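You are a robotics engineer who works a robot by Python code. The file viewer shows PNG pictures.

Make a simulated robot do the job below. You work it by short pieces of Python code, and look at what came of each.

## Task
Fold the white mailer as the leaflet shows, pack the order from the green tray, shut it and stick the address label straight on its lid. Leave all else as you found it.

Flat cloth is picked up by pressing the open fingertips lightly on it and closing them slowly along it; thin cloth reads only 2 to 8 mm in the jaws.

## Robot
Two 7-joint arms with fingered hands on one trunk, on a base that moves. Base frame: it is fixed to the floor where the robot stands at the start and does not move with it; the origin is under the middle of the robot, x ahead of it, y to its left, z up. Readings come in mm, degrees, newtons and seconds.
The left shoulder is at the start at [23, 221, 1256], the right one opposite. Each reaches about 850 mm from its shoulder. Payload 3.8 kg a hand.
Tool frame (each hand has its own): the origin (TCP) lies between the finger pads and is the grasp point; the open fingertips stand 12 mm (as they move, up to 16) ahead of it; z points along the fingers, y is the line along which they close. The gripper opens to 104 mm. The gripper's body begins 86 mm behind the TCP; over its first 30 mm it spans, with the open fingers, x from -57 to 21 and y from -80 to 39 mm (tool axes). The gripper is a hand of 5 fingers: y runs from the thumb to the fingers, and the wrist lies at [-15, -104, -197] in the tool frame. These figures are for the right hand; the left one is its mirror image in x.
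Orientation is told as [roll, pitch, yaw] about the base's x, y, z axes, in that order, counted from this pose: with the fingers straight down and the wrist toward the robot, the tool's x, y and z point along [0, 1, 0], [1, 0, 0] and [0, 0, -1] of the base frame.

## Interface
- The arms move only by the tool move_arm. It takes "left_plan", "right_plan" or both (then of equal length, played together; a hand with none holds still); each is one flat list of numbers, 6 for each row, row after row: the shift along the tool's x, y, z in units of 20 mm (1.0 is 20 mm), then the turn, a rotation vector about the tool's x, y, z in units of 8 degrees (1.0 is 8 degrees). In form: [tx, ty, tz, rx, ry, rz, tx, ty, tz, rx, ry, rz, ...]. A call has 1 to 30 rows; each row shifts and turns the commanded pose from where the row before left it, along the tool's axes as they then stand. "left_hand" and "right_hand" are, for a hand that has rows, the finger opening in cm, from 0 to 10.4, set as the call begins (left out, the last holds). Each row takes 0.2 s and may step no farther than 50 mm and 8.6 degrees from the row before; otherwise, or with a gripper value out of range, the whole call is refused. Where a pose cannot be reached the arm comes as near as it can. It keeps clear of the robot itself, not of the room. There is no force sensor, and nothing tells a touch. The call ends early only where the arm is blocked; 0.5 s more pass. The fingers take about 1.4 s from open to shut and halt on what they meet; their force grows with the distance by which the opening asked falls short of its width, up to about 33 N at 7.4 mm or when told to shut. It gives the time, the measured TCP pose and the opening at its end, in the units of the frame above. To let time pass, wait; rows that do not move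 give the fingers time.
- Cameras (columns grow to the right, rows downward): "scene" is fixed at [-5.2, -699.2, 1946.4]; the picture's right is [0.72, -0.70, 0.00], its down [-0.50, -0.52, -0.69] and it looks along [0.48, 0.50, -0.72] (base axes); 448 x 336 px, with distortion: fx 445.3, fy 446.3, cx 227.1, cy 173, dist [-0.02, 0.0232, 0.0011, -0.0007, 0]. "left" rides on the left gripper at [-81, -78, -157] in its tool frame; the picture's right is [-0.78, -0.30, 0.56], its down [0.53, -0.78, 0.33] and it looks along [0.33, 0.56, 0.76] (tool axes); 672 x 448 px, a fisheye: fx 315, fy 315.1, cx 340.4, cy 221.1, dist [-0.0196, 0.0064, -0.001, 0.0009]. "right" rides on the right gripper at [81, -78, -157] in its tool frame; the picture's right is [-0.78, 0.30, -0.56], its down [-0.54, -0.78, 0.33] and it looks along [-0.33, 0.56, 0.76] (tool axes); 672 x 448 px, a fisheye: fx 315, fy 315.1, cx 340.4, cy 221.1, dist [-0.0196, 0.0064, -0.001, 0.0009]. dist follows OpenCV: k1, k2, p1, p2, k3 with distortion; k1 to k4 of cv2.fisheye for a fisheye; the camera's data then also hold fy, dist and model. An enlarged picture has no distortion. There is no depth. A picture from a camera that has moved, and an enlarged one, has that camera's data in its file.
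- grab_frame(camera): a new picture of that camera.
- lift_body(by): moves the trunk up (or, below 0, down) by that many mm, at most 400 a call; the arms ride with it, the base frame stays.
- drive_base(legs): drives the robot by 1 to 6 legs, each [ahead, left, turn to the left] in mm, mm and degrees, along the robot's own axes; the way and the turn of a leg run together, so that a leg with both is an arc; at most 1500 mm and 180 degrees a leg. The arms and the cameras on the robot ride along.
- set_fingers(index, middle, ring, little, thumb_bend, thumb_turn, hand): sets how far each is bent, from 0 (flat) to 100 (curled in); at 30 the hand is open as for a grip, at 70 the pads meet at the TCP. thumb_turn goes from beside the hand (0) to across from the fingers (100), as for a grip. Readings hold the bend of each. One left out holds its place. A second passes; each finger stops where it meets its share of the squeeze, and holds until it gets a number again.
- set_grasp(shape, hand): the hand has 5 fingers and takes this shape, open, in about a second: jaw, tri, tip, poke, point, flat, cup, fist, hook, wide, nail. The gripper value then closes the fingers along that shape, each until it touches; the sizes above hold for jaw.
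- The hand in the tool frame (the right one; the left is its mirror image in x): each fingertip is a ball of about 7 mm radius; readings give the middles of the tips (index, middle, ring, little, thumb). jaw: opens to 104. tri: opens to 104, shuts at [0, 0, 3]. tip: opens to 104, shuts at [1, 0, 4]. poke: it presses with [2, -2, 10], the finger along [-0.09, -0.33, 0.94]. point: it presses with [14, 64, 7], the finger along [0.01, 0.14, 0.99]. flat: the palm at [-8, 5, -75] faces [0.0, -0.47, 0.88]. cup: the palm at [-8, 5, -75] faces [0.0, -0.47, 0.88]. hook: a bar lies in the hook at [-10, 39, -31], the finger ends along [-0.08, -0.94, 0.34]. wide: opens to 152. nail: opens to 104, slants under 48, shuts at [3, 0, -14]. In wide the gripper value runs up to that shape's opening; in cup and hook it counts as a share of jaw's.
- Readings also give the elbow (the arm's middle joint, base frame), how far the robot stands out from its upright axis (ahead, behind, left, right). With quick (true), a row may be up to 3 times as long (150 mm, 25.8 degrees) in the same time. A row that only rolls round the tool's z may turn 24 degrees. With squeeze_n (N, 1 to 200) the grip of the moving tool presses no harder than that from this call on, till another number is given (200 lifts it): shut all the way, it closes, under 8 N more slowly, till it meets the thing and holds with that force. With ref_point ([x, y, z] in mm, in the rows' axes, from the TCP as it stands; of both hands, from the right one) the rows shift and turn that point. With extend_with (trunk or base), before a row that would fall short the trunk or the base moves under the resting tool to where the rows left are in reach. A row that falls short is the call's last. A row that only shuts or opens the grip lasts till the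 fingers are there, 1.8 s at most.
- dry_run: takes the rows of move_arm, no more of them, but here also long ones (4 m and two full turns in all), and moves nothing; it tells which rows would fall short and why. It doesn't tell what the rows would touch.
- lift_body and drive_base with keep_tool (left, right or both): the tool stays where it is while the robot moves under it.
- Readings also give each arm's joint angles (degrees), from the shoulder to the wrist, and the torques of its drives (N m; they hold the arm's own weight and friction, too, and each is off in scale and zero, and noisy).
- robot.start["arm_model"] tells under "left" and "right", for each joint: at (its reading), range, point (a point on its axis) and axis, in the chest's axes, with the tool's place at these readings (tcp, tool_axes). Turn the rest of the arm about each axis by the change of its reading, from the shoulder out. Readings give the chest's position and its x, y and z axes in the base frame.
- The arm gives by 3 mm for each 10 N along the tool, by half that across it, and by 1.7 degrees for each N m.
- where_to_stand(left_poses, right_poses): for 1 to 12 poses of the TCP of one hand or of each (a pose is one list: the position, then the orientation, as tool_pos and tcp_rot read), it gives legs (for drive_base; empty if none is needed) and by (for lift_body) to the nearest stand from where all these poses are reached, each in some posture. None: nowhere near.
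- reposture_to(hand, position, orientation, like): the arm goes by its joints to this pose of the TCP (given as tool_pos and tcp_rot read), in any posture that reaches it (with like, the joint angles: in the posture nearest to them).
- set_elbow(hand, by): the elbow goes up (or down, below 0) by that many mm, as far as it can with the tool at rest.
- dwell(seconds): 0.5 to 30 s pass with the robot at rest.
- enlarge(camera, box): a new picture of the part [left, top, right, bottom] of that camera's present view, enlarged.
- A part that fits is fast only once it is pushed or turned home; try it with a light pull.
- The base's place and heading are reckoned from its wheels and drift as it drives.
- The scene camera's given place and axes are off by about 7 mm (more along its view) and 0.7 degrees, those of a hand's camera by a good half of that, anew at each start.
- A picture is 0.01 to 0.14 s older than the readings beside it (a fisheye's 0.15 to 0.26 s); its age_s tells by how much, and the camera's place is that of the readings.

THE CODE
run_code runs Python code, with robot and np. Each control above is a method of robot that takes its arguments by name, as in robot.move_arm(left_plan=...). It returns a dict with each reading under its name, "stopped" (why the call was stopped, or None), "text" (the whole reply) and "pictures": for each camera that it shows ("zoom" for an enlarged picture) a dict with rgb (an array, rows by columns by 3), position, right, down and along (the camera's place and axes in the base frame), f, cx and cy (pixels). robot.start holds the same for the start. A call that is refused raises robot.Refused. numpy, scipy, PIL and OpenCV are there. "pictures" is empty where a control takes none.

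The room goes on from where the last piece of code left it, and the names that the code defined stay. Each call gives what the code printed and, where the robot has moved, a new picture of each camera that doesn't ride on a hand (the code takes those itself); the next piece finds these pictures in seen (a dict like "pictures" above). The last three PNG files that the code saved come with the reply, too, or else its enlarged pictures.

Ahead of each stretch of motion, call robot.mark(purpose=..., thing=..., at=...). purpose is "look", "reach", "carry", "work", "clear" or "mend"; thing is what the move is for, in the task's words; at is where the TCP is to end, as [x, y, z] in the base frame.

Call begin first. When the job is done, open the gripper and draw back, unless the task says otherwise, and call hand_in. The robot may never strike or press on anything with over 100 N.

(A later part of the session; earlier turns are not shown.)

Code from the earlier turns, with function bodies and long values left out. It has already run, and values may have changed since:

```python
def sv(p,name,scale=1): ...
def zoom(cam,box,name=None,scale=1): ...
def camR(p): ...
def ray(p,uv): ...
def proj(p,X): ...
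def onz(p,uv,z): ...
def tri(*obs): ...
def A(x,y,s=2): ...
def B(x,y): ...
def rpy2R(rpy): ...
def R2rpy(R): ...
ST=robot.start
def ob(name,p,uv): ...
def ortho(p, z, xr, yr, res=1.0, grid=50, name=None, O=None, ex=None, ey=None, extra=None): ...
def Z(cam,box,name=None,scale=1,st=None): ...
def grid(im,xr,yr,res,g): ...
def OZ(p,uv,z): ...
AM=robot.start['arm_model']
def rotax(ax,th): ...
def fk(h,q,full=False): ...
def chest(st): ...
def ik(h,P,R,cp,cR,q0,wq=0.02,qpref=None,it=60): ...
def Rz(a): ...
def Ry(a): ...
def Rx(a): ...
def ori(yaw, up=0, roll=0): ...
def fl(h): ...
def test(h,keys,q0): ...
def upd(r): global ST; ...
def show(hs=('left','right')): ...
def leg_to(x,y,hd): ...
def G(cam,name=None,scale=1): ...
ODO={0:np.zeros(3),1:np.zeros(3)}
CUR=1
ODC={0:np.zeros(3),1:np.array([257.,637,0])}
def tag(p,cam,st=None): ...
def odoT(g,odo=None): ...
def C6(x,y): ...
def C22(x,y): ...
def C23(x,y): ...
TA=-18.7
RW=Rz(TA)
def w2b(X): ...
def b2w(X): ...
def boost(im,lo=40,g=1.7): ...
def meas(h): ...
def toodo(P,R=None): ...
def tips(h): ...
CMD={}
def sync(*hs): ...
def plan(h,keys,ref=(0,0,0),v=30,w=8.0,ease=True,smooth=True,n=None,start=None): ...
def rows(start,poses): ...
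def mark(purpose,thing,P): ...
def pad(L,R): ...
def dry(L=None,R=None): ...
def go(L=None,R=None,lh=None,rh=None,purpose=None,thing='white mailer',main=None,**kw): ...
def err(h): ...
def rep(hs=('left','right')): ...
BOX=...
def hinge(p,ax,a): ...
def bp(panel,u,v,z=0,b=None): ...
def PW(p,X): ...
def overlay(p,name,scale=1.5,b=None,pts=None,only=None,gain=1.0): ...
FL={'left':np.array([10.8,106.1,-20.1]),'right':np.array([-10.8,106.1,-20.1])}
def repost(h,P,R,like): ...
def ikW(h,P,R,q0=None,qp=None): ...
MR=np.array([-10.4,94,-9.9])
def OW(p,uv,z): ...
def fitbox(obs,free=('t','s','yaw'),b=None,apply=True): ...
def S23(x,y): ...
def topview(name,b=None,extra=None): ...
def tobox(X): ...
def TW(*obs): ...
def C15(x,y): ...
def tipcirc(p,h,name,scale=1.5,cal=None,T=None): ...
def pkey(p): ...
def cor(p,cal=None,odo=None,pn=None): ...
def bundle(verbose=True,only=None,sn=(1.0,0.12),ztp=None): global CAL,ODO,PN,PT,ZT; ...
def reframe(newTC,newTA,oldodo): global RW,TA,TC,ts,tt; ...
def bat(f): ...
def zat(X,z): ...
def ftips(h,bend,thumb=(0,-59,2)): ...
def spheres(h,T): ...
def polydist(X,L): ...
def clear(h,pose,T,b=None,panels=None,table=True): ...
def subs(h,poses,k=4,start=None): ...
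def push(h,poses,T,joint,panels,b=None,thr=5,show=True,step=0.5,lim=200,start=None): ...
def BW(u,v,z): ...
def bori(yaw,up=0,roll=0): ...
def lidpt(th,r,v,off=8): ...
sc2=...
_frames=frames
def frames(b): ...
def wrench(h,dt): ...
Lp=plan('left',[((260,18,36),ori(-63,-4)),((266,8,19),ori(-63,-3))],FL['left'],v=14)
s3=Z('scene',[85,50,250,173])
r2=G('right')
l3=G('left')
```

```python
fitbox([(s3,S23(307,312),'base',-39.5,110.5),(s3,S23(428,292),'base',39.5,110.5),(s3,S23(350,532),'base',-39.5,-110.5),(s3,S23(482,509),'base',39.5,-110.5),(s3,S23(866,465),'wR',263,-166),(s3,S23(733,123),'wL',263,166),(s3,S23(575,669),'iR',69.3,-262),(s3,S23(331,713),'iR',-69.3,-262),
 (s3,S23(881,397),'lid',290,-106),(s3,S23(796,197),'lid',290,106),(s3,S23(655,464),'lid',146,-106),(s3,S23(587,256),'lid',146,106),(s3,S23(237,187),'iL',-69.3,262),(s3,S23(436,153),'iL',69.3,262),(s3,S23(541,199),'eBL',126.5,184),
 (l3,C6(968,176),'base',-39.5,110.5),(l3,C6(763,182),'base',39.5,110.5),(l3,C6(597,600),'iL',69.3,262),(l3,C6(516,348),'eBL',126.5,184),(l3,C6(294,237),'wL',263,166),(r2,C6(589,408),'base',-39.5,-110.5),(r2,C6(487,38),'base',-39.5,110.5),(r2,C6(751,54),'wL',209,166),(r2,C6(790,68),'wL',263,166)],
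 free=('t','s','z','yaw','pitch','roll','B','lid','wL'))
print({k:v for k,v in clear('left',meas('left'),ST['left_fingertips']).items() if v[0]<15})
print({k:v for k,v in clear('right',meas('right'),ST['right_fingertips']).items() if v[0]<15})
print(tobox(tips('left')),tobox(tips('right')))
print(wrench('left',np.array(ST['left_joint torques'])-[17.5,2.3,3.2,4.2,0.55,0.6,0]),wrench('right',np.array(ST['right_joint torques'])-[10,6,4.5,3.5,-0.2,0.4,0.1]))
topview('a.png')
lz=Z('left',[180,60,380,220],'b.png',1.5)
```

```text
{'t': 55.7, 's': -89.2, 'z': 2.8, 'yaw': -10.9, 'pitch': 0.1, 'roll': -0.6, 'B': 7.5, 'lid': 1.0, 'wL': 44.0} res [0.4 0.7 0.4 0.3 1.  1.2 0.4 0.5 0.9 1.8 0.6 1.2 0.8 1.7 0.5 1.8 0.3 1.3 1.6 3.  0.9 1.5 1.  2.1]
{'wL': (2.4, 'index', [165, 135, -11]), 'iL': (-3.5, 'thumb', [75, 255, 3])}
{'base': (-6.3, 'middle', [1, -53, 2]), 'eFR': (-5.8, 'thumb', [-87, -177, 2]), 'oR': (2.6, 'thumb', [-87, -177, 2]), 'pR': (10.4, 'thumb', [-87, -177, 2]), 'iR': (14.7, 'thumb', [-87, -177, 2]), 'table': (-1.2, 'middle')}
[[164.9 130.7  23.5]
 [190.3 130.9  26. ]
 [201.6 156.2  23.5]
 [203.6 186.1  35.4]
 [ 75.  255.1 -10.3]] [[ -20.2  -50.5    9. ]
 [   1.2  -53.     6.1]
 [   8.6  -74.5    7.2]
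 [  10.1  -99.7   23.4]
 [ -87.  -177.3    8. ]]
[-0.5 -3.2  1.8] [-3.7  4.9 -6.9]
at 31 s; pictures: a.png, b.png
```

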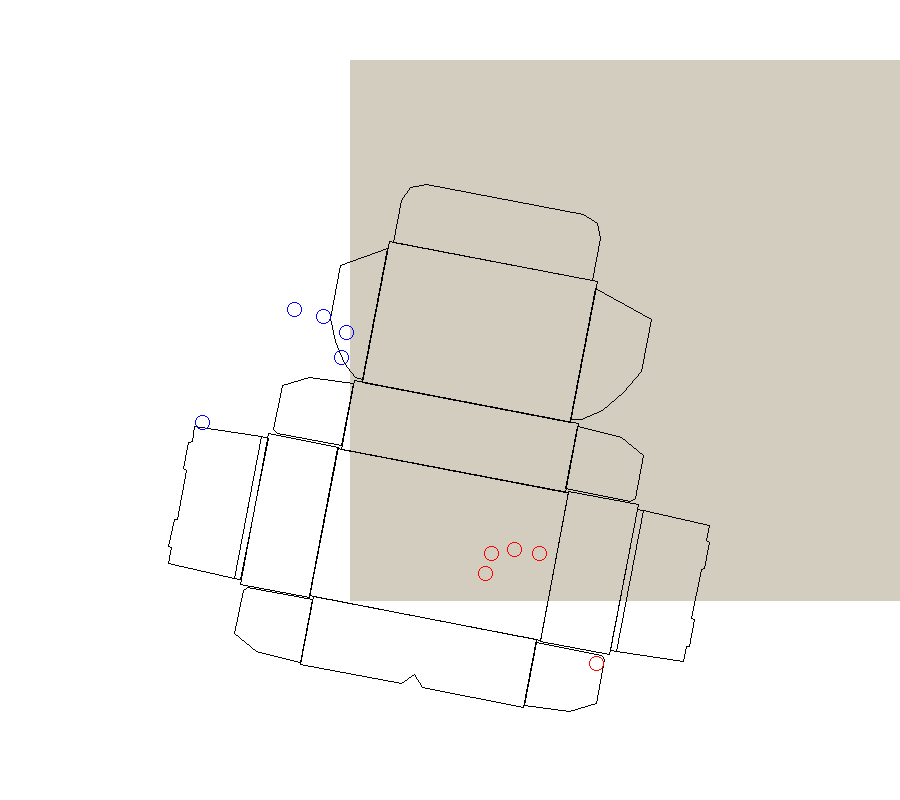

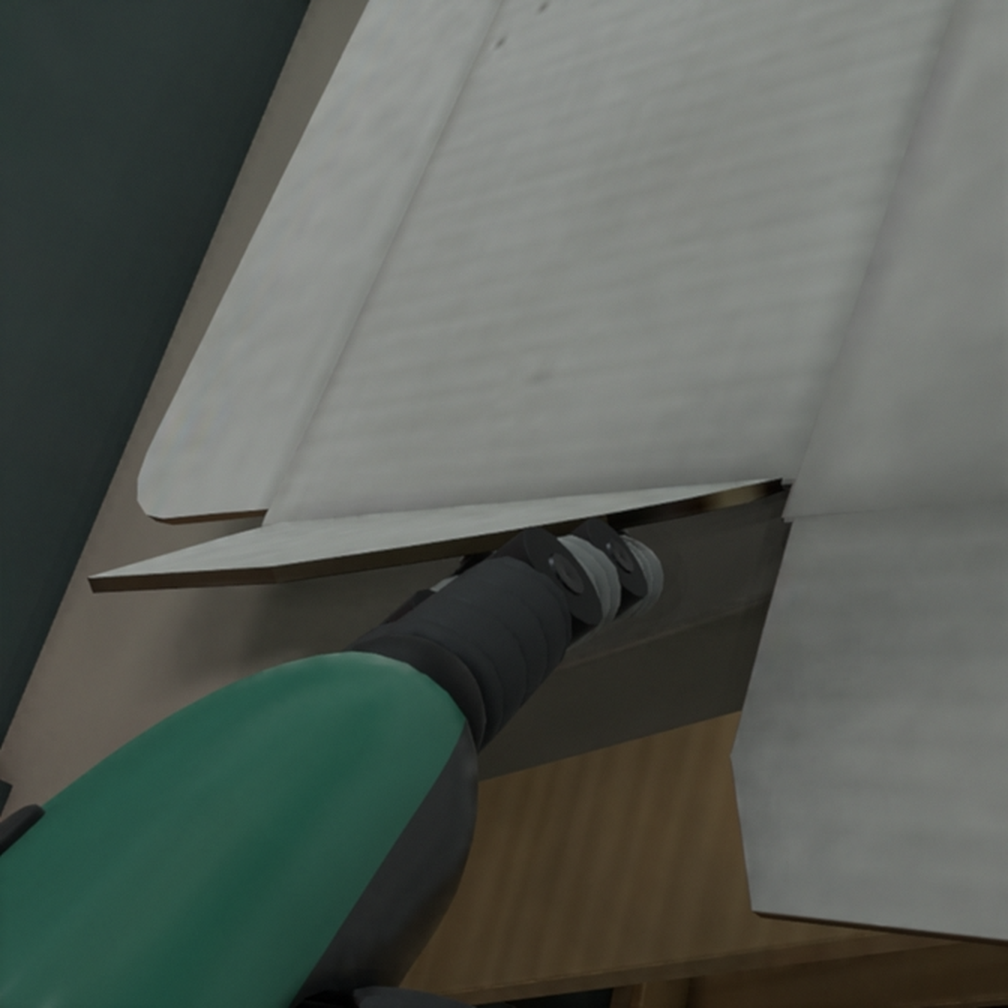

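```python
BOX.update(z=0,pitch=0,roll=0)
RH=bori(45,14);TR=np.array([[9.8,82.8,-10.8],[-10.4,94,-9.9],[-30.1,83.8,-10.8],[-50.9,62.9,-22.9],[2.2,-54.6,2.3]])
for u in (22,30):
  for a in (110,118,125): print(u,a,{k:v for k,v in clear('right',(BW(u,25,8)-bori(45,11)@MR,bori(45,11)),TR,dict(BOX,B=a),['B','lid','tuck','wR','eBR'],False).items() if v[0]<12})
p0=CMD['right'][0]+CMD['right'][1]@MR;print(p0)
Rp=plan('right',[(zat(p0,16),ori(39,8)),(BW(14,-10,36),bori(47,12)),(BW(26,25,26),RH)],MR,v=22)
Rp+=plan('right',[(BW(26,25,-7),RH)],MR,v=9,ease=False,start=Rp[-1])
dry(R=Rp);go(R=Rp,purpose='mend')
upd(robot.set_fingers(thumb_bend=65,hand='left'));rep()
s3=Z('scene',[85,50,250,173]);overlay(s3,'a.png',2.3)
l3=G('left');overlay(l3,'c.png',1.6)
print(tobox(tips('left')),tobox(tips('right')))
print(wrench('left',np.array(ST['left_joint torques'])-[17.5,2.3,3.2,4.2,0.55,0.6,0]),wrench('right',np.array(ST['right_joint torques'])-[11,4,4.5,3.5,-0.2,0.4,0.1]))
```

```text
22 110 {'tuck': (11.1, 'wrist', [337, -115, 48])}
22 118 {'lid': (2.5, 'wrist', [301, -71, 39]), 'tuck': (-19.3, 'wrist', [341, -115, 11])}
22 125 {'B': (5.1, 'little', [151, -29, 14]), 'lid': (-21.6, 'wrist', [287, -64, 15]), 'tuck': (-37.4, 'wrist', [338, -84, 2]), 'wR': (4.6, 'wrist', [304, -71, 11])}
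30 110 {'tuck': (3.8, 'wrist', [335, -115, 40])}
30 118 {'B': (5.7, 'little', [150, -29, 15]), 'lid': (-5.3, 'wrist', [297, -71, 32]), 'tuck': (-23.4, 'wrist', [337, -115, 4]), 'wR': (11.7, 'wrist', [297, -71, 32])}
30 125 {'B': (-2.7, 'little', [147, -29, 7]), 'lid': (-28.1, 'wrist', [282, -64, 9]), 'tuck': (-38.6, 'wrist', [316, -77, 0]), 'wR': (1.3, 'wrist', [299, -71, 4])}
[  41.1 -141.2   -0. ]
dry 10 rows: every row is in reach
right fingertips at the last pose, as now bent (base frame): [[721.0, 510.0, 847.0], [738.0, 493.0, 843.0], [736.0, 472.0, 849.0], [722.0, 452.0, 865.0], [597.0, 444.0, 873.0]]
t 36.0 stopped None chest [237.0, 646.1, 1258.1]
left W [209.1  94.5  -5.5] [ -0.1  -2.9 -63. ] err [ 0.3 -2.1  1.1] [0.  0.1 0. ] gap 128.9 bend [0.0, 0.0, 0.0, 0.0, 20.0, 100.0]
   q [58.3, 17.4, -38.9, 31.6, 79.8, -63.0, -72.2] tq [18.4, 0.93, 3.42, 5.11, 0.92, 0.6, 0.07]
   tipsW [[241.8, 4.8, 24.6], [270.0, 2.4, 25.2], [282.6, 23.9, 23.5], [290.4, 52.8, 35.4], [188.6, 133.2, -11.5]]
right W [   3.7 -112.6   13. ] [-0.3 11.5 34.2] err [1.1 0.8 6.9] [ 1.2 -2.2  0.2] gap 130.2 bend [10.0, 6.0, 13.0, 21.0, 33.0, 100.0]
   q [31.9, 25.2, -50.8, 104.9, 30.5, -79.0, 19.1] tq [7.69, 0.43, 0.59, 1.51, 0.23, -0.84, 0.04]
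   tipsW [[68.0, -57.2, 7.8], [91.2, -65.7, 7.5], [90.0, -90.7, 7.3], [85.3, -114.0, 23.9], [-30.5, -161.0, 27.4]]
[[165.  127.4  24.6]
 [193.3 130.3  25.2]
 [201.6 153.8  23.5]
 [203.7 183.7  35.4]
 [ 88.6 243.5 -11.5]] [[  6.1  33.7   7.8]
 [ 30.5  29.8   7.5]
 [ 34.    5.    7.3]
 [ 33.8 -18.8  23.9]
 [-71.1 -86.8  27.4]]
[ 0.4 -1.7  1. ] [  3.1   8.7 -10.3]
at 37 s; pictures: scene, a.png, c.png
```

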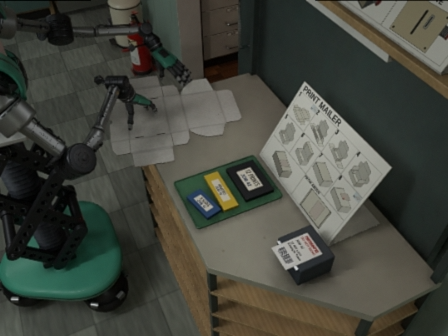

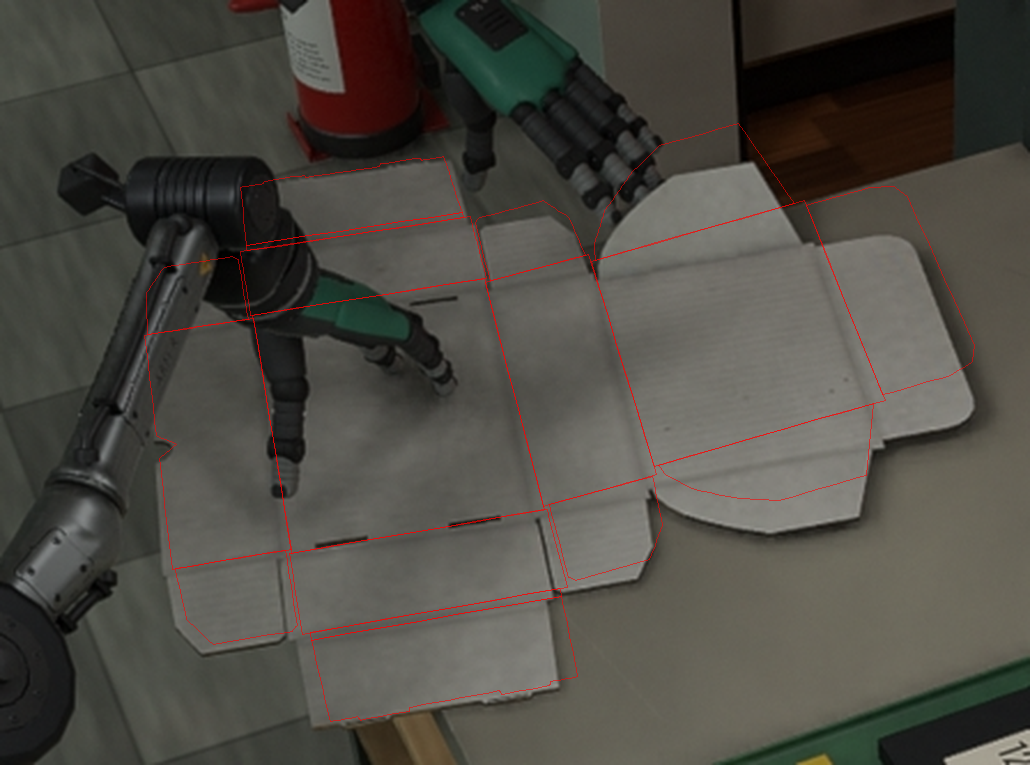

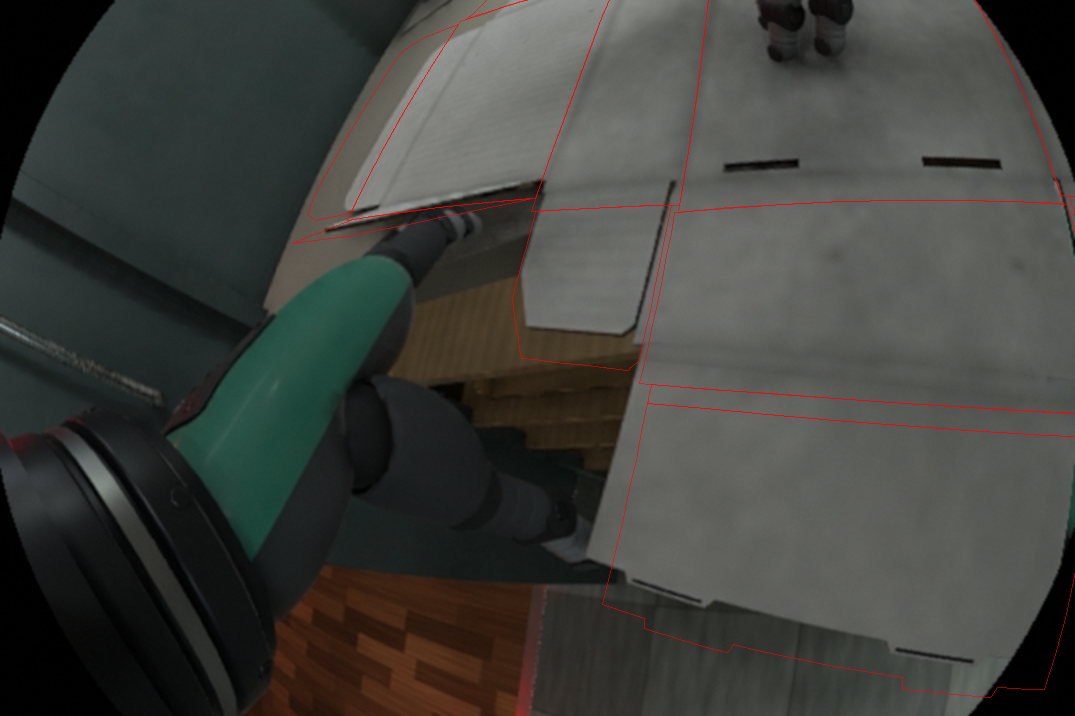

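```python
fitbox([(s3,S23(434,300),'base',39.5,110.5),(s3,S23(341,542),'base',-39.5,-110.5),(s3,S23(475,521),'base',39.5,-110.5),(s3,S23(860,516),'wR',263,-166),(s3,S23(753,162),'wL',263,166),(s3,S23(559,686),'iR',69.3,-262),(s3,S23(312,726),'iR',-69.3,-262),
 (s3,S23(884,445),'lid',290,-106),(s3,S23(814,243),'lid',290,106),(s3,S23(651,493),'lid',146,-106),(s3,S23(597,277),'lid',146,106),(s3,S23(447,157),'iL',69.3,262),(s3,S23(546,215),'eBL',126.5,184),
 (l3,C6(961,162),'base',-39.5,110.5),(l3,C6(761,164),'base',39.5,110.5),(l3,C6(587,558),'iL',69.3,262),(l3,C6(527,326),'eBL',126.5,184),(l3,C6(325,229),'wL',263,166)],
 free=('t','s','z','yaw','pitch','roll','B','lid','wL'))
print({k:v for k,v in clear('left',meas('left'),ST['left_fingertips']).items() if v[0]<15})
print(tobox(tips('left')))
r2=G('right');overlay(r2,'a.png',1.6,pts=tips('left'))
rz=Z('right',[380,0,540,110]);tipcirc(rz,'left','b.png',1.4)
lz=Z('left',[180,60,380,220]);overlay(lz,'c.png',1.5,pts=tips('left'))
```

```text
{'t': 51.5, 's': -98.7, 'z': 3.1, 'yaw': -13.1, 'pitch': -1.3, 'roll': -0.3, 'B': -2.0, 'lid': 4.0, 'wL': 43.6} res [0.6 0.1 0.1 0.7 1.4 0.5 1.1 0.5 0.8 0.6 1.1 2.3 2.1 1.2 1.3 1.  0.1 0.8]
{'wL': (7.0, 'index', [163, 147, -12]), 'iL': (-0.2, 'thumb', [79, 258, -1])}
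[[161.8 144.   24.6]
 [189.9 148.   25.2]
 [197.3 171.8  23.5]
 [198.3 201.7  35.4]
 [ 81.  257.  -11.5]]
at 37 s; pictures: a.png, b.png, c.png
```

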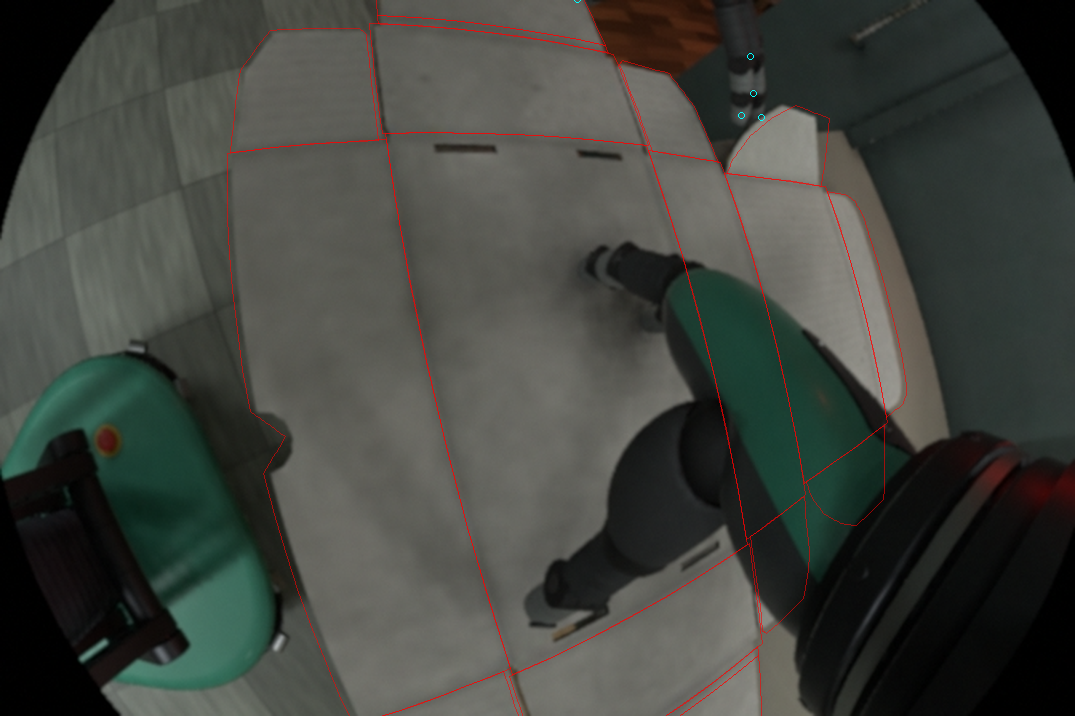

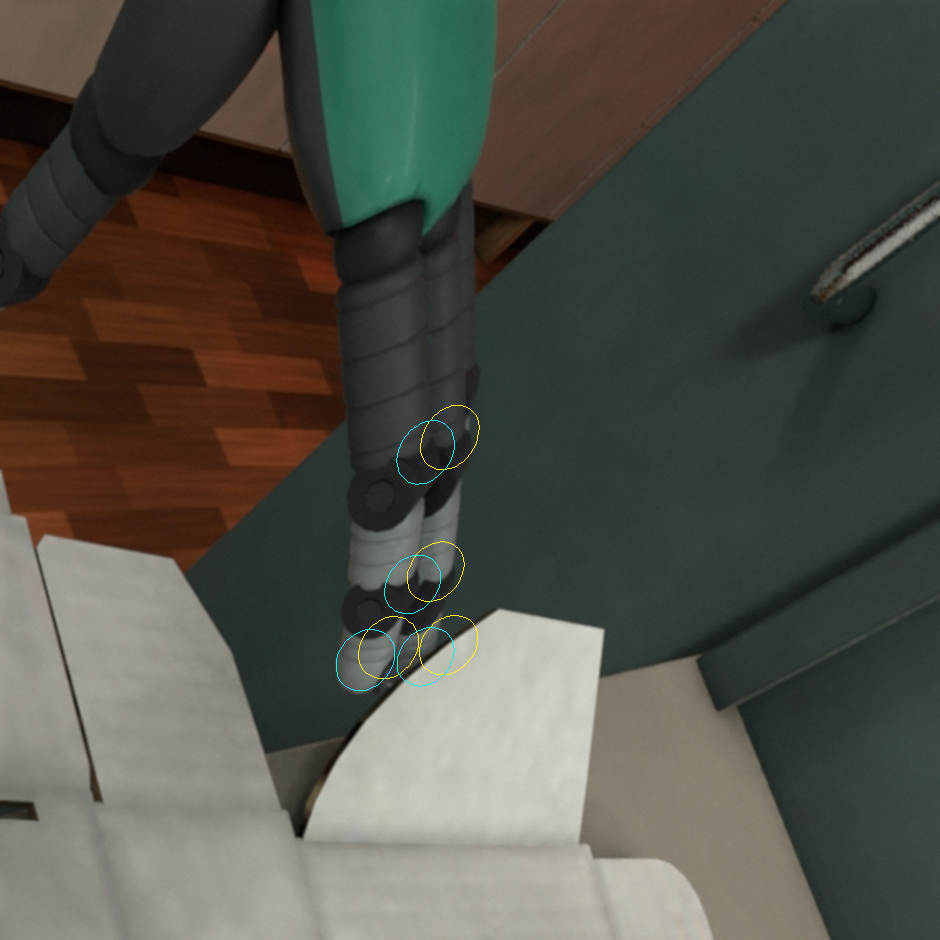

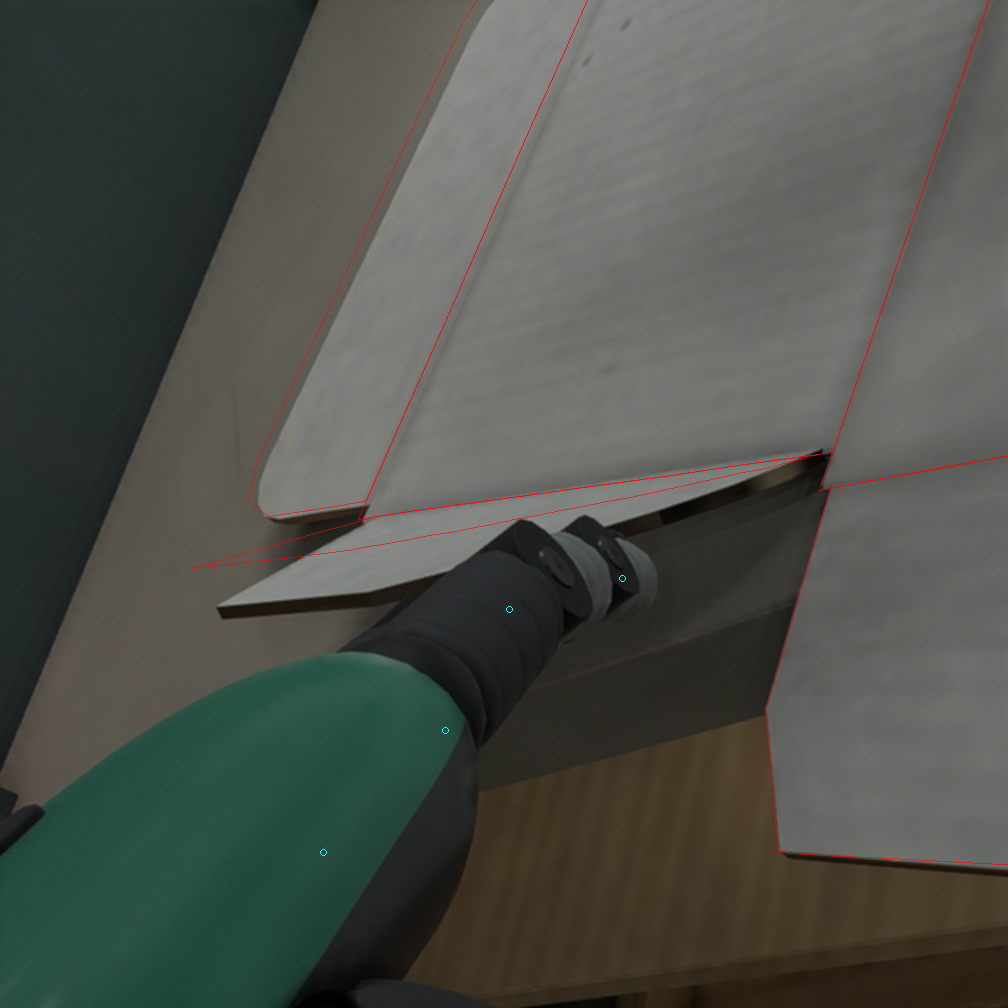

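```python
BOX.update(z=0.7,pitch=0,roll=0)
obsA=[(s3,S23(434,300),'base',39.5,110.5),(s3,S23(341,542),'base',-39.5,-110.5),(s3,S23(475,521),'base',39.5,-110.5),(s3,S23(860,516),'wR',263,-166),(s3,S23(753,162),'wL',263,166),(s3,S23(559,686),'iR',69.3,-262),(s3,S23(312,726),'iR',-69.3,-262),
 (s3,S23(884,445),'lid',290,-106),(s3,S23(814,243),'lid',290,106),(s3,S23(651,493),'lid',146,-106),(s3,S23(597,277),'lid',146,106),(s3,S23(447,157),'iL',69.3,262),(s3,S23(546,215),'eBL',126.5,184),
 (l3,C6(961,162),'base',-39.5,110.5),(l3,C6(761,164),'base',39.5,110.5),(l3,C6(587,558),'iL',69.3,262),(l3,C6(527,326),'eBL',126.5,184),(lz,C15(217,608),'wL',263,166),(rz,B(499,610),'wL',209,166),(rz,B(604,630),'wL',263,166),(r2,C6(465,148),'base',-39.5,110.5),(r2,C6(599,155),'base',39.5,110.5),(r2,C6(700,556),'base',39.5,-110.5)]
fitbox(obsA,free=('t','s','z','yaw','B','lid','wL'))
S=toodo(BW(-450,0,0));lg=leg_to(S[0],S[1],TA+BOX['yaw']);print(lg)
mark('work','white mailer',CMD['left'][0])
r=upd(robot.drive_base(legs=[lg],keep_tool='both'));print(r['text'][:300]);rep();print(ST['robot x, y, heading'])
s3=Z('scene',[85,50,250,173]);overlay(s3,'a.png',2.3)
l3=G('left');overlay(l3,'b.png',1.6,pts=[(t,0,0) for t in range(0,541,60)])
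r2=G('right');overlay(r2,'c.png',1.6)
```

```text
{'t': 51.4, 's': -98.9, 'z': 1.8, 'yaw': -13.3, 'B': -1.4, 'lid': 5.3, 'wL': 33.8} res [0.8 0.5 0.9 1.8 1.4 1.9 1.5 1.3 1.  0.8 2.1 2.6 2.4 0.6 0.4 0.6 2.  3.9 1.2 5.  1.7 1.2 2.9]
[16.900499331413855, 94.73619389260598, -13.309693744794536]
t: 40.1
left_tool_pos: [906.4, 613.4, 845.1]
left_tcp_rot: [0.2, -2.8, -81.4]
left_finger_gap: 128.9
left_shape: fingers
left_bend: [0.0, 1.0, 0.0, 0.0, 19.0, 100.0]
left_fingertips: [[-11.7, 96.1, -25.2], [10.1, 105.1, -19.1], [33.4, 97.6, -24.1], [53.4, 76.0, -37.2], [-0.6, -44.1, 3.8]]
left_joint
t 40.1 stopped None chest [292.5, 729.3, 1258.8]
left W [208.8  97.2  -5.6] [  0.2  -2.8 -62.9] err [0.  0.6 1. ] [ 0.3 -0.1  0.2] gap 128.9 bend [0.0, 1.0, 0.0, 0.0, 19.0, 100.0]
   q [37.2, 37.5, -36.1, 71.9, 73.9, -55.8, -43.5] tq [14.6, 4.52, 5.64, 4.29, 0.44, 0.85, -0.06]
   tipsW [[241.5, 7.5, 24.2], [265.2, 9.2, 18.7], [282.4, 26.7, 23.4], [290.0, 55.6, 35.5], [188.3, 136.0, -11.5]]
right W [   4.  -108.9   14.3] [-0.6 11.1 34.3] err [1.4 4.5 8.2] [ 1.1 -2.7  0.3] gap 128.6 bend [13.0, 6.0, 13.0, 21.0, 33.0, 100.0]
   q [32.9, 27.1, -51.9, 105.5, 37.5, -76.5, 6.7] tq [7.07, 1.95, 0.02, 1.48, -0.11, -1.09, 0.08]
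   tipsW [[67.3, -53.7, 10.3], [91.1, -62.4, 5.4], [89.7, -87.0, 10.0], [85.6, -110.1, 25.9], [-30.1, -157.4, 28.4]]
[311.5, 717.7, -31.9]
at 40 s; pictures: scene, a.png, b.png, c.png
```

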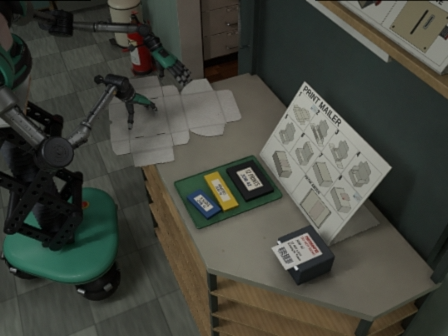

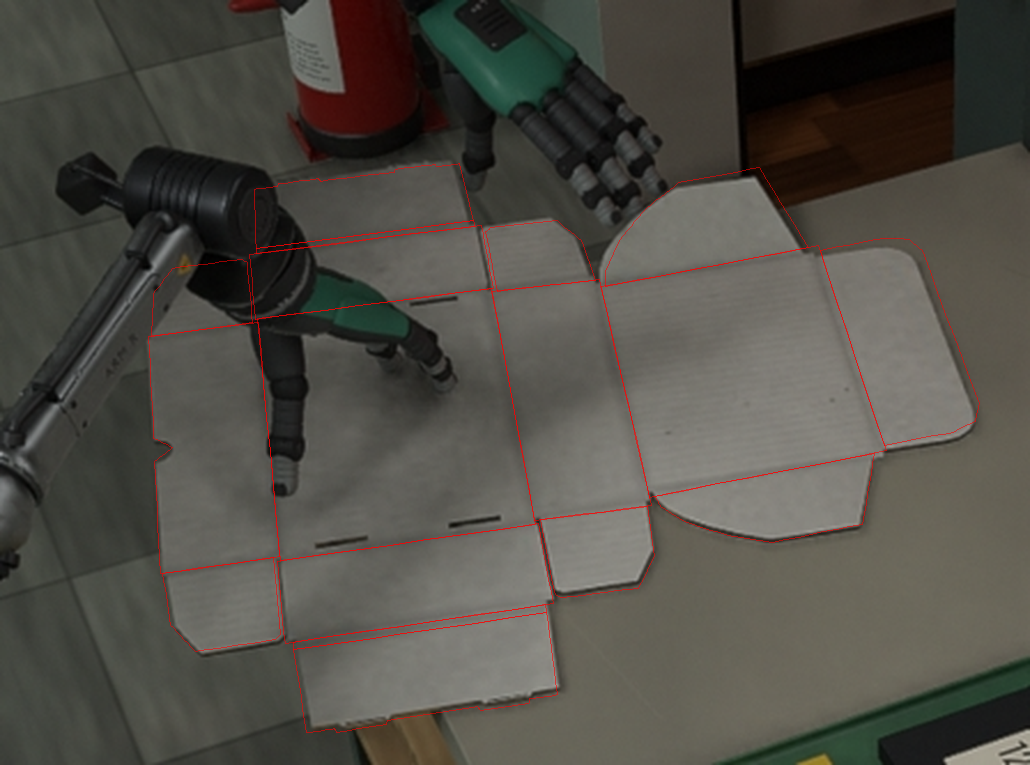

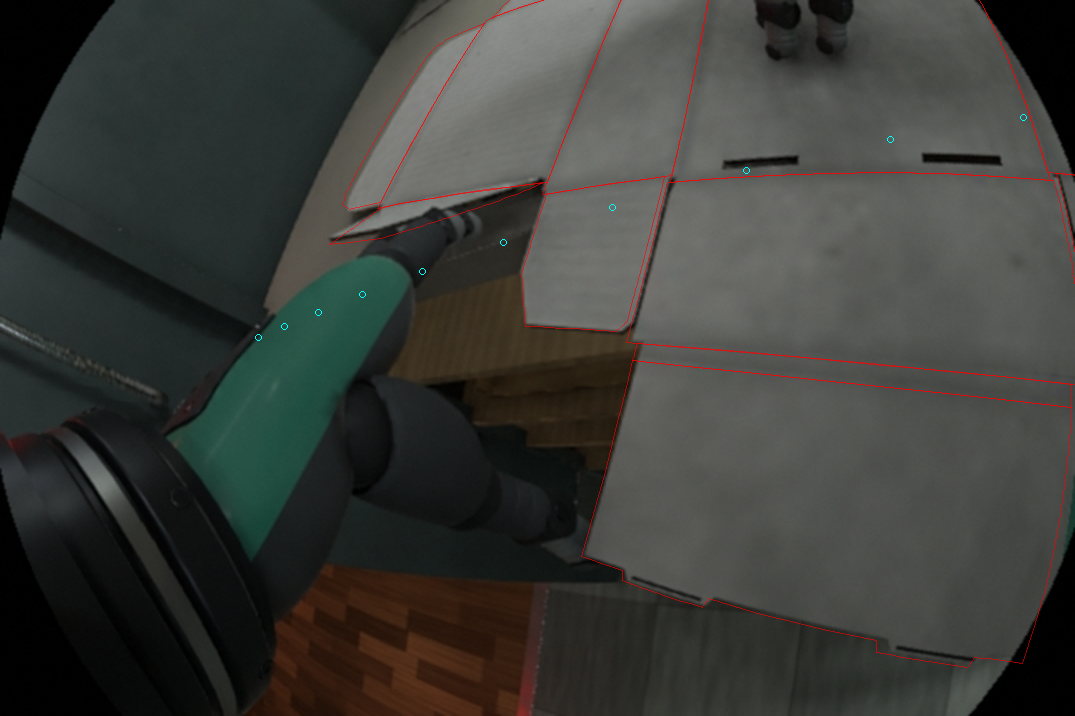

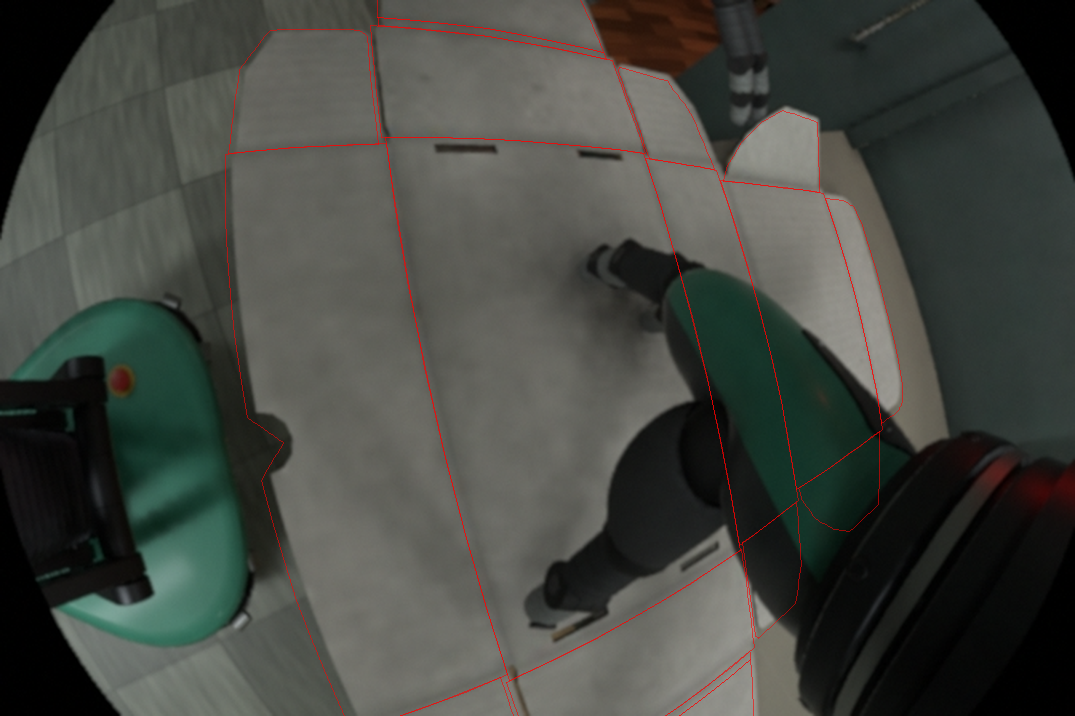

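```python
def newodo(dW=(0,0,0),dyaw=0):
    global CUR
    Ro,to=odoT(CUR);g=max(ODO)+1;c=np.array(ST['robot x, y, heading'][:2]+[0.]);ODC[g]=c
    ODO[g]=np.r_[(Ro@c+to-c+RW@np.array(dW,float))[:2],ODO[CUR][2]+dyaw];CUR=g
newodo((0,-3.0,0));print(ODO,err('left'),err('right'))
BOX.update(z=0.8,B=0,lid=0,wL=33.5)
IX=np.array([-11.5,96,-24.5])
TL=ftips('left',0,(0,-44,4))
def arc(th,r,v,n):
    a=np.radians(th);return BW(75+r*np.cos(a)-n*np.sin(a),v,1.5+r*np.sin(a)+n*np.cos(a))
ap=plan('left',[(BW(185,166,20),bori(-68,-6)),(BW(212,152,13),bori(-82,-9)),(BW(216,141,13.5),bori(-84,-9))],IX,v=20)
up1=plan('left',[(arc(a,141,139,12),bori(-84-6*min(1,a/45),-9+9*min(1,a/90))) for a in (4,15,30,45)],IX,v=16,start=ap[-1])
up2=plan('left',[(arc(a,141,138,12),bori(-90,-9+9*min(1,a/90))) for a in (55,70,85,100,109)],IX,v=20,start=up1[-1])
push('left',ap+up1+up2,TL,'B',['B','lid','wL','eBL','tuck'],thr=9)
dry(ap+up1+up2)
```

```text
{0: array([0., 0., 0.]), 1: array([-3. , -4.3, -0.1]), 2: array([-3.9, -7.1, -0.1])} (array([ 0. , -2.4,  1. ]), array([ 0.3, -0.1,  0.2])) (array([1.4, 1.5, 8.2]), array([ 1.1, -2.7,  0.3]))
0 0 {'wL': (7.6, 'middle', [189, 160, -15])}
1 0 {}
2 0 {}
3 0 {'table': (5.7, 'middle')}
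4 0 {'wL': (5.3, 'middle', [236, 141, -13]), 'table': (2.9, 'middle')}
5 0.5 {'wL': (0.4, 'middle', [239, 132, -8]), 'table': (3.4, 'middle')}
6 4.0 {'wL': (0.7, 'middle', [239, 130, -9])}
7 9.5 {'wL': (0.3, 'index', [216, 140, -8])}
8 16.0 {'wL': (0.7, 'index', [216, 140, -9])}
9 22.0 {'wL': (-0.0, 'index', [216, 141, -8])}
10 28.5 {'wL': (0.3, 'index', [216, 141, -8])}
11 35.0 {'wL': (0.6, 'index', [216, 140, -9])}
12 41.5 {'wL': (0.9, 'index', [216, 140, -9])}
13 45.0 {'wL': (0.9, 'index', [216, 140, -9])}
14 49.5 {'wL': (0.9, 'index', [216, 139, -9])}
15 57.5 {'wL': (0.8, 'index', [216, 139, -9])}
16 65.0 {'wL': (-0.0, 'index', [216, 139, -8])}
17 73.0 {'wL': (0.2, 'index', [215, 139, -8])}
18 81.0 {'wL': (0.3, 'index', [215, 139, -8])}
19 89.0 {'wL': (0.5, 'index', [215, 139, -9])}
20 97.0 {'wL': (0.6, 'index', [215, 139, -9])}
21 105.0 {'wL': (0.7, 'index', [216, 139, -9])}
22 109.0 {'wL': (0.0, 'index', [215, 140, -8])}
dry 23 rows: left hand would fall short: row 3, 4, 5, 6 (row 3: the arm is stretched; short by 7.0 mm and 2.0 degrees; another posture of the arm reaches the last pose; with extend_with the robot looks for a place from which the rows are in reach)
left fingertips at the last pose, as now bent (base frame): [[783.0, 586.0, 983.0], [799.0, 571.0, 972.0], [820.0, 562.0, 982.0], [849.0, 568.0, 996.0], [867.0, 699.0, 954.0]]
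at 40 s; pictures: scene
```

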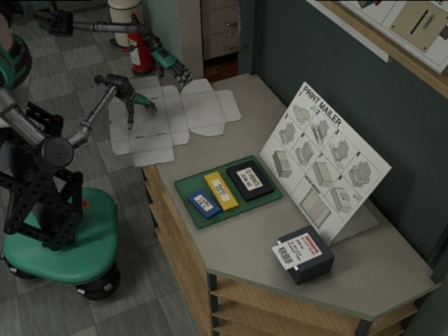

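```python
ap=plan('left',[(BW(185,164,20),bori(-58,-6)),(BW(205,150,14),bori(-64,-9)),(BW(210,139,13.5),bori(-65,-9))],IX,v=20)
yw=lambda a:-65-25*np.clip((a-10)/60,0,1)
up1=plan('left',[(arc(a,135,137,12),bori(yw(a),-9+9*min(1,a/90))) for a in (4,15,30,45)],IX,v=16,start=ap[-1])
push('left',ap+up1,TL,'B',['B','lid','wL','eBL','tuck'],thr=9)
r=dry(ap+up1)
if 'short' not in r['text']:
    go(L=ap,purpose='reach');go(L=up1,purpose='work');rep()
    BOX['B']=42;BOX['lid']=6
    s3=Z('scene',[85,30,250,173]);overlay(s3,'a.png',2.3)
    r2=G('right');overlay(r2,'b.png',1.6)
    l3=G('left');overlay(l3,'c.png',1.6)
```

```text
0 0 {'wL': (7.9, 'middle', [190, 160, -15])}
1 0 {}
2 0 {'table': (8.4, 'middle')}
3 0 {'wL': (5.4, 'index', [207, 148, -13]), 'table': (3.7, 'middle')}
4 0 {'wL': (0.9, 'index', [210, 140, -9]), 'table': (3.4, 'middle')}
5 3.5 {'wL': (0.1, 'index', [210, 139, -8])}
6 10.0 {'wL': (0.2, 'index', [210, 138, -8])}
7 16.5 {'wL': (0.6, 'index', [210, 138, -9])}
8 23.0 {'wL': (0.9, 'index', [210, 138, -9])}
9 29.0 {'wL': (0.2, 'index', [210, 138, -8])}
10 35.5 {'wL': (0.5, 'index', [210, 138, -9])}
11 42.0 {'wL': (0.8, 'index', [210, 138, -9])}
12 45.5 {'wL': (0.8, 'index', [210, 138, -9])}
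dry 13 rows: left hand would fall short: row 4, 5 (row 4: the arm is stretched; short by 11.0 mm and 2.0 degrees; another posture of the arm reaches the last pose; with extend_with the robot looks for a place from which the rows are in reach)
left fingertips at the last pose, as now bent (base frame): [[905.0, 510.0, 957.0], [923.0, 496.0, 946.0], [946.0, 492.0, 956.0], [973.0, 504.0, 969.0], [966.0, 633.0, 918.0]]
at 40 s; pictures: scene
```

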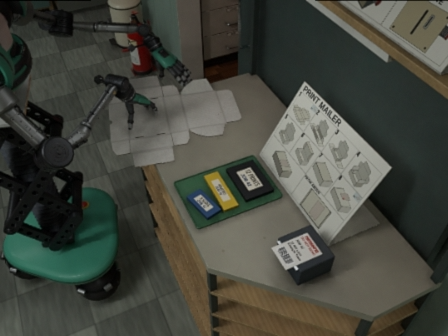

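```python
def wdist(h,poses):
    cp,cR=chest(ST);sh=cp+cR@np.array(AM[h]['point'][1]);o=[]
    for P,R in poses:
        Pb,Rb=toodo(P,R);o.append(np.linalg.norm(Pb+Rb@[15 if h=='left' else -15,-104,-197]-sh))
    return np.round(o).astype(int)
ap=plan('left',[(BW(183,164,20),bori(-52,-5)),(BW(200,150,14),bori(-55,-7)),(BW(205,139,13.5),bori(-55,-7))],IX,v=20)
yw=lambda a:-55-35*np.clip((a-15)/65,0,1)
up1=plan('left',[(arc(a,130,137,12),bori(yw(a),-7+7*min(1,a/90))) for a in (4,15,30,45)],IX,v=16,start=ap[-1])
up2=plan('left',[(arc(a,130,137,12),bori(yw(a),-7+7*min(1,a/90))) for a in (55,70,85,100,109)],IX,v=20,start=up1[-1])
print(wdist('left',[CMD['left']]+ap+up1+up2))
push('left',ap+up1+up2,TL,'B',['B','lid','wL','eBL','tuck'],thr=9)
r=dry(ap+up1+up2)
if 'short' not in r['text']:
    go(L=ap,purpose='reach');go(L=up1,purpose='work');rep()
    BOX['B']=42;BOX['lid']=6
    s3=Z('scene',[85,30,250,173]);overlay(s3,'a.png',2.3)
    r2=G('right');overlay(r2,'b.png',1.6)
    l3=G('left');overlay(l3,'c.png',1.6)
```

```text
[538 546 565 586 598 600 595 587 579 581 582 583 582 582 581 579 576 571 562 549 532 516 509]
0 0 {'wL': (8.3, 'middle', [190, 161, -16]), 'iL': (6.1, 'thumb', [83, 269, 6])}
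1 0 {}
2 0 {}
3 0 {'wL': (5.1, 'index', [202, 147, -13]), 'table': (3.3, 'middle')}
4 0 {'wL': (0.9, 'index', [205, 140, -9]), 'table': (3.1, 'middle')}
5 4.0 {'wL': (0.6, 'index', [196, 157, -10])}
6 11.0 {'wL': (0.6, 'index', [197, 157, -10])}
7 18.0 {'wL': (0.6, 'index', [197, 162, -10])}
8 24.5 {'wL': (0.7, 'index', [200, 162, -10])}
9 30.5 {'wL': (0.4, 'index', [203, 163, -10])}
10 36.5 {'wL': (0.4, 'index', [206, 164, -10])}
11 42.5 {'wL': (0.7, 'index', [209, 164, -10])}
12 45.5 {'wL': (0.4, 'index', [210, 164, -10])}
13 49.5 {'wL': (0.1, 'index', [205, 138, -8])}
14 57.5 {'wL': (0.3, 'index', [205, 138, -8])}
15 65.5 {'wL': (0.4, 'index', [205, 138, -8])}
16 73.5 {'wL': (0.6, 'index', [204, 138, -9])}
17 81.5 {'wL': (0.7, 'index', [205, 138, -9])}
18 89.5 {'wL': (0.8, 'index', [205, 138, -9])}
19 97.0 {'wL': (0.0, 'index', [204, 138, -8])}
20 105.0 {'wL': (0.1, 'index', [205, 138, -8])}
21 109.5 {'wL': (0.4, 'index', [204, 138, -8])}
dry 22 rows: every row is in reach
left fingertips at the last pose, as now bent (base frame): [[785.0, 584.0, 972.0], [801.0, 568.0, 961.0], [823.0, 559.0, 971.0], [851.0, 565.0, 985.0], [869.0, 696.0, 944.0]]
t 44.7 stopped None chest [294.7, 728.4, 1257.7]
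left W [240.4  92.4  71.6] [  0.2  -3.7 -84.2] err [ 0.9 -0.5  0. ] [-0.2 -0.2  0.3] gap 128.4 bend [0.0, 0.0, 0.0, 0.0, 19.0, 100.0]
   q [53.9, 31.1, -35.1, 54.5, 82.8, -76.6, -68.5] tq [17.31, 2.79, 4.95, 3.59, 0.76, 0.5, -0.03]
   tipsW [[237.7, -2.7, 101.9], [262.7, -10.6, 97.2], [283.3, 0.4, 102.1], [300.9, 24.8, 113.8], [235.4, 135.8, 65.0]]
right W [   5.6 -112.6   15.4] [-0.5 11.  34.4] err [3.  0.9 9.3] [ 1.3 -2.8  0.4] gap 128.8 bend [13.0, 6.0, 13.0, 21.0, 33.0, 100.0]
   q [32.8, 27.2, -51.8, 105.7, 37.4, -76.2, 6.6] tq [12.14, 0.54, 4.17, 5.12, -0.26, 0.13, 0.08]
   tipsW [[68.8, -57.2, 11.6], [93.7, -65.6, 8.0], [91.3, -90.5, 11.1], [87.1, -113.6, 27.0], [-28.5, -161.1, 29.4]]
at 45 s; pictures: scene, a.png, b.png, c.png
```

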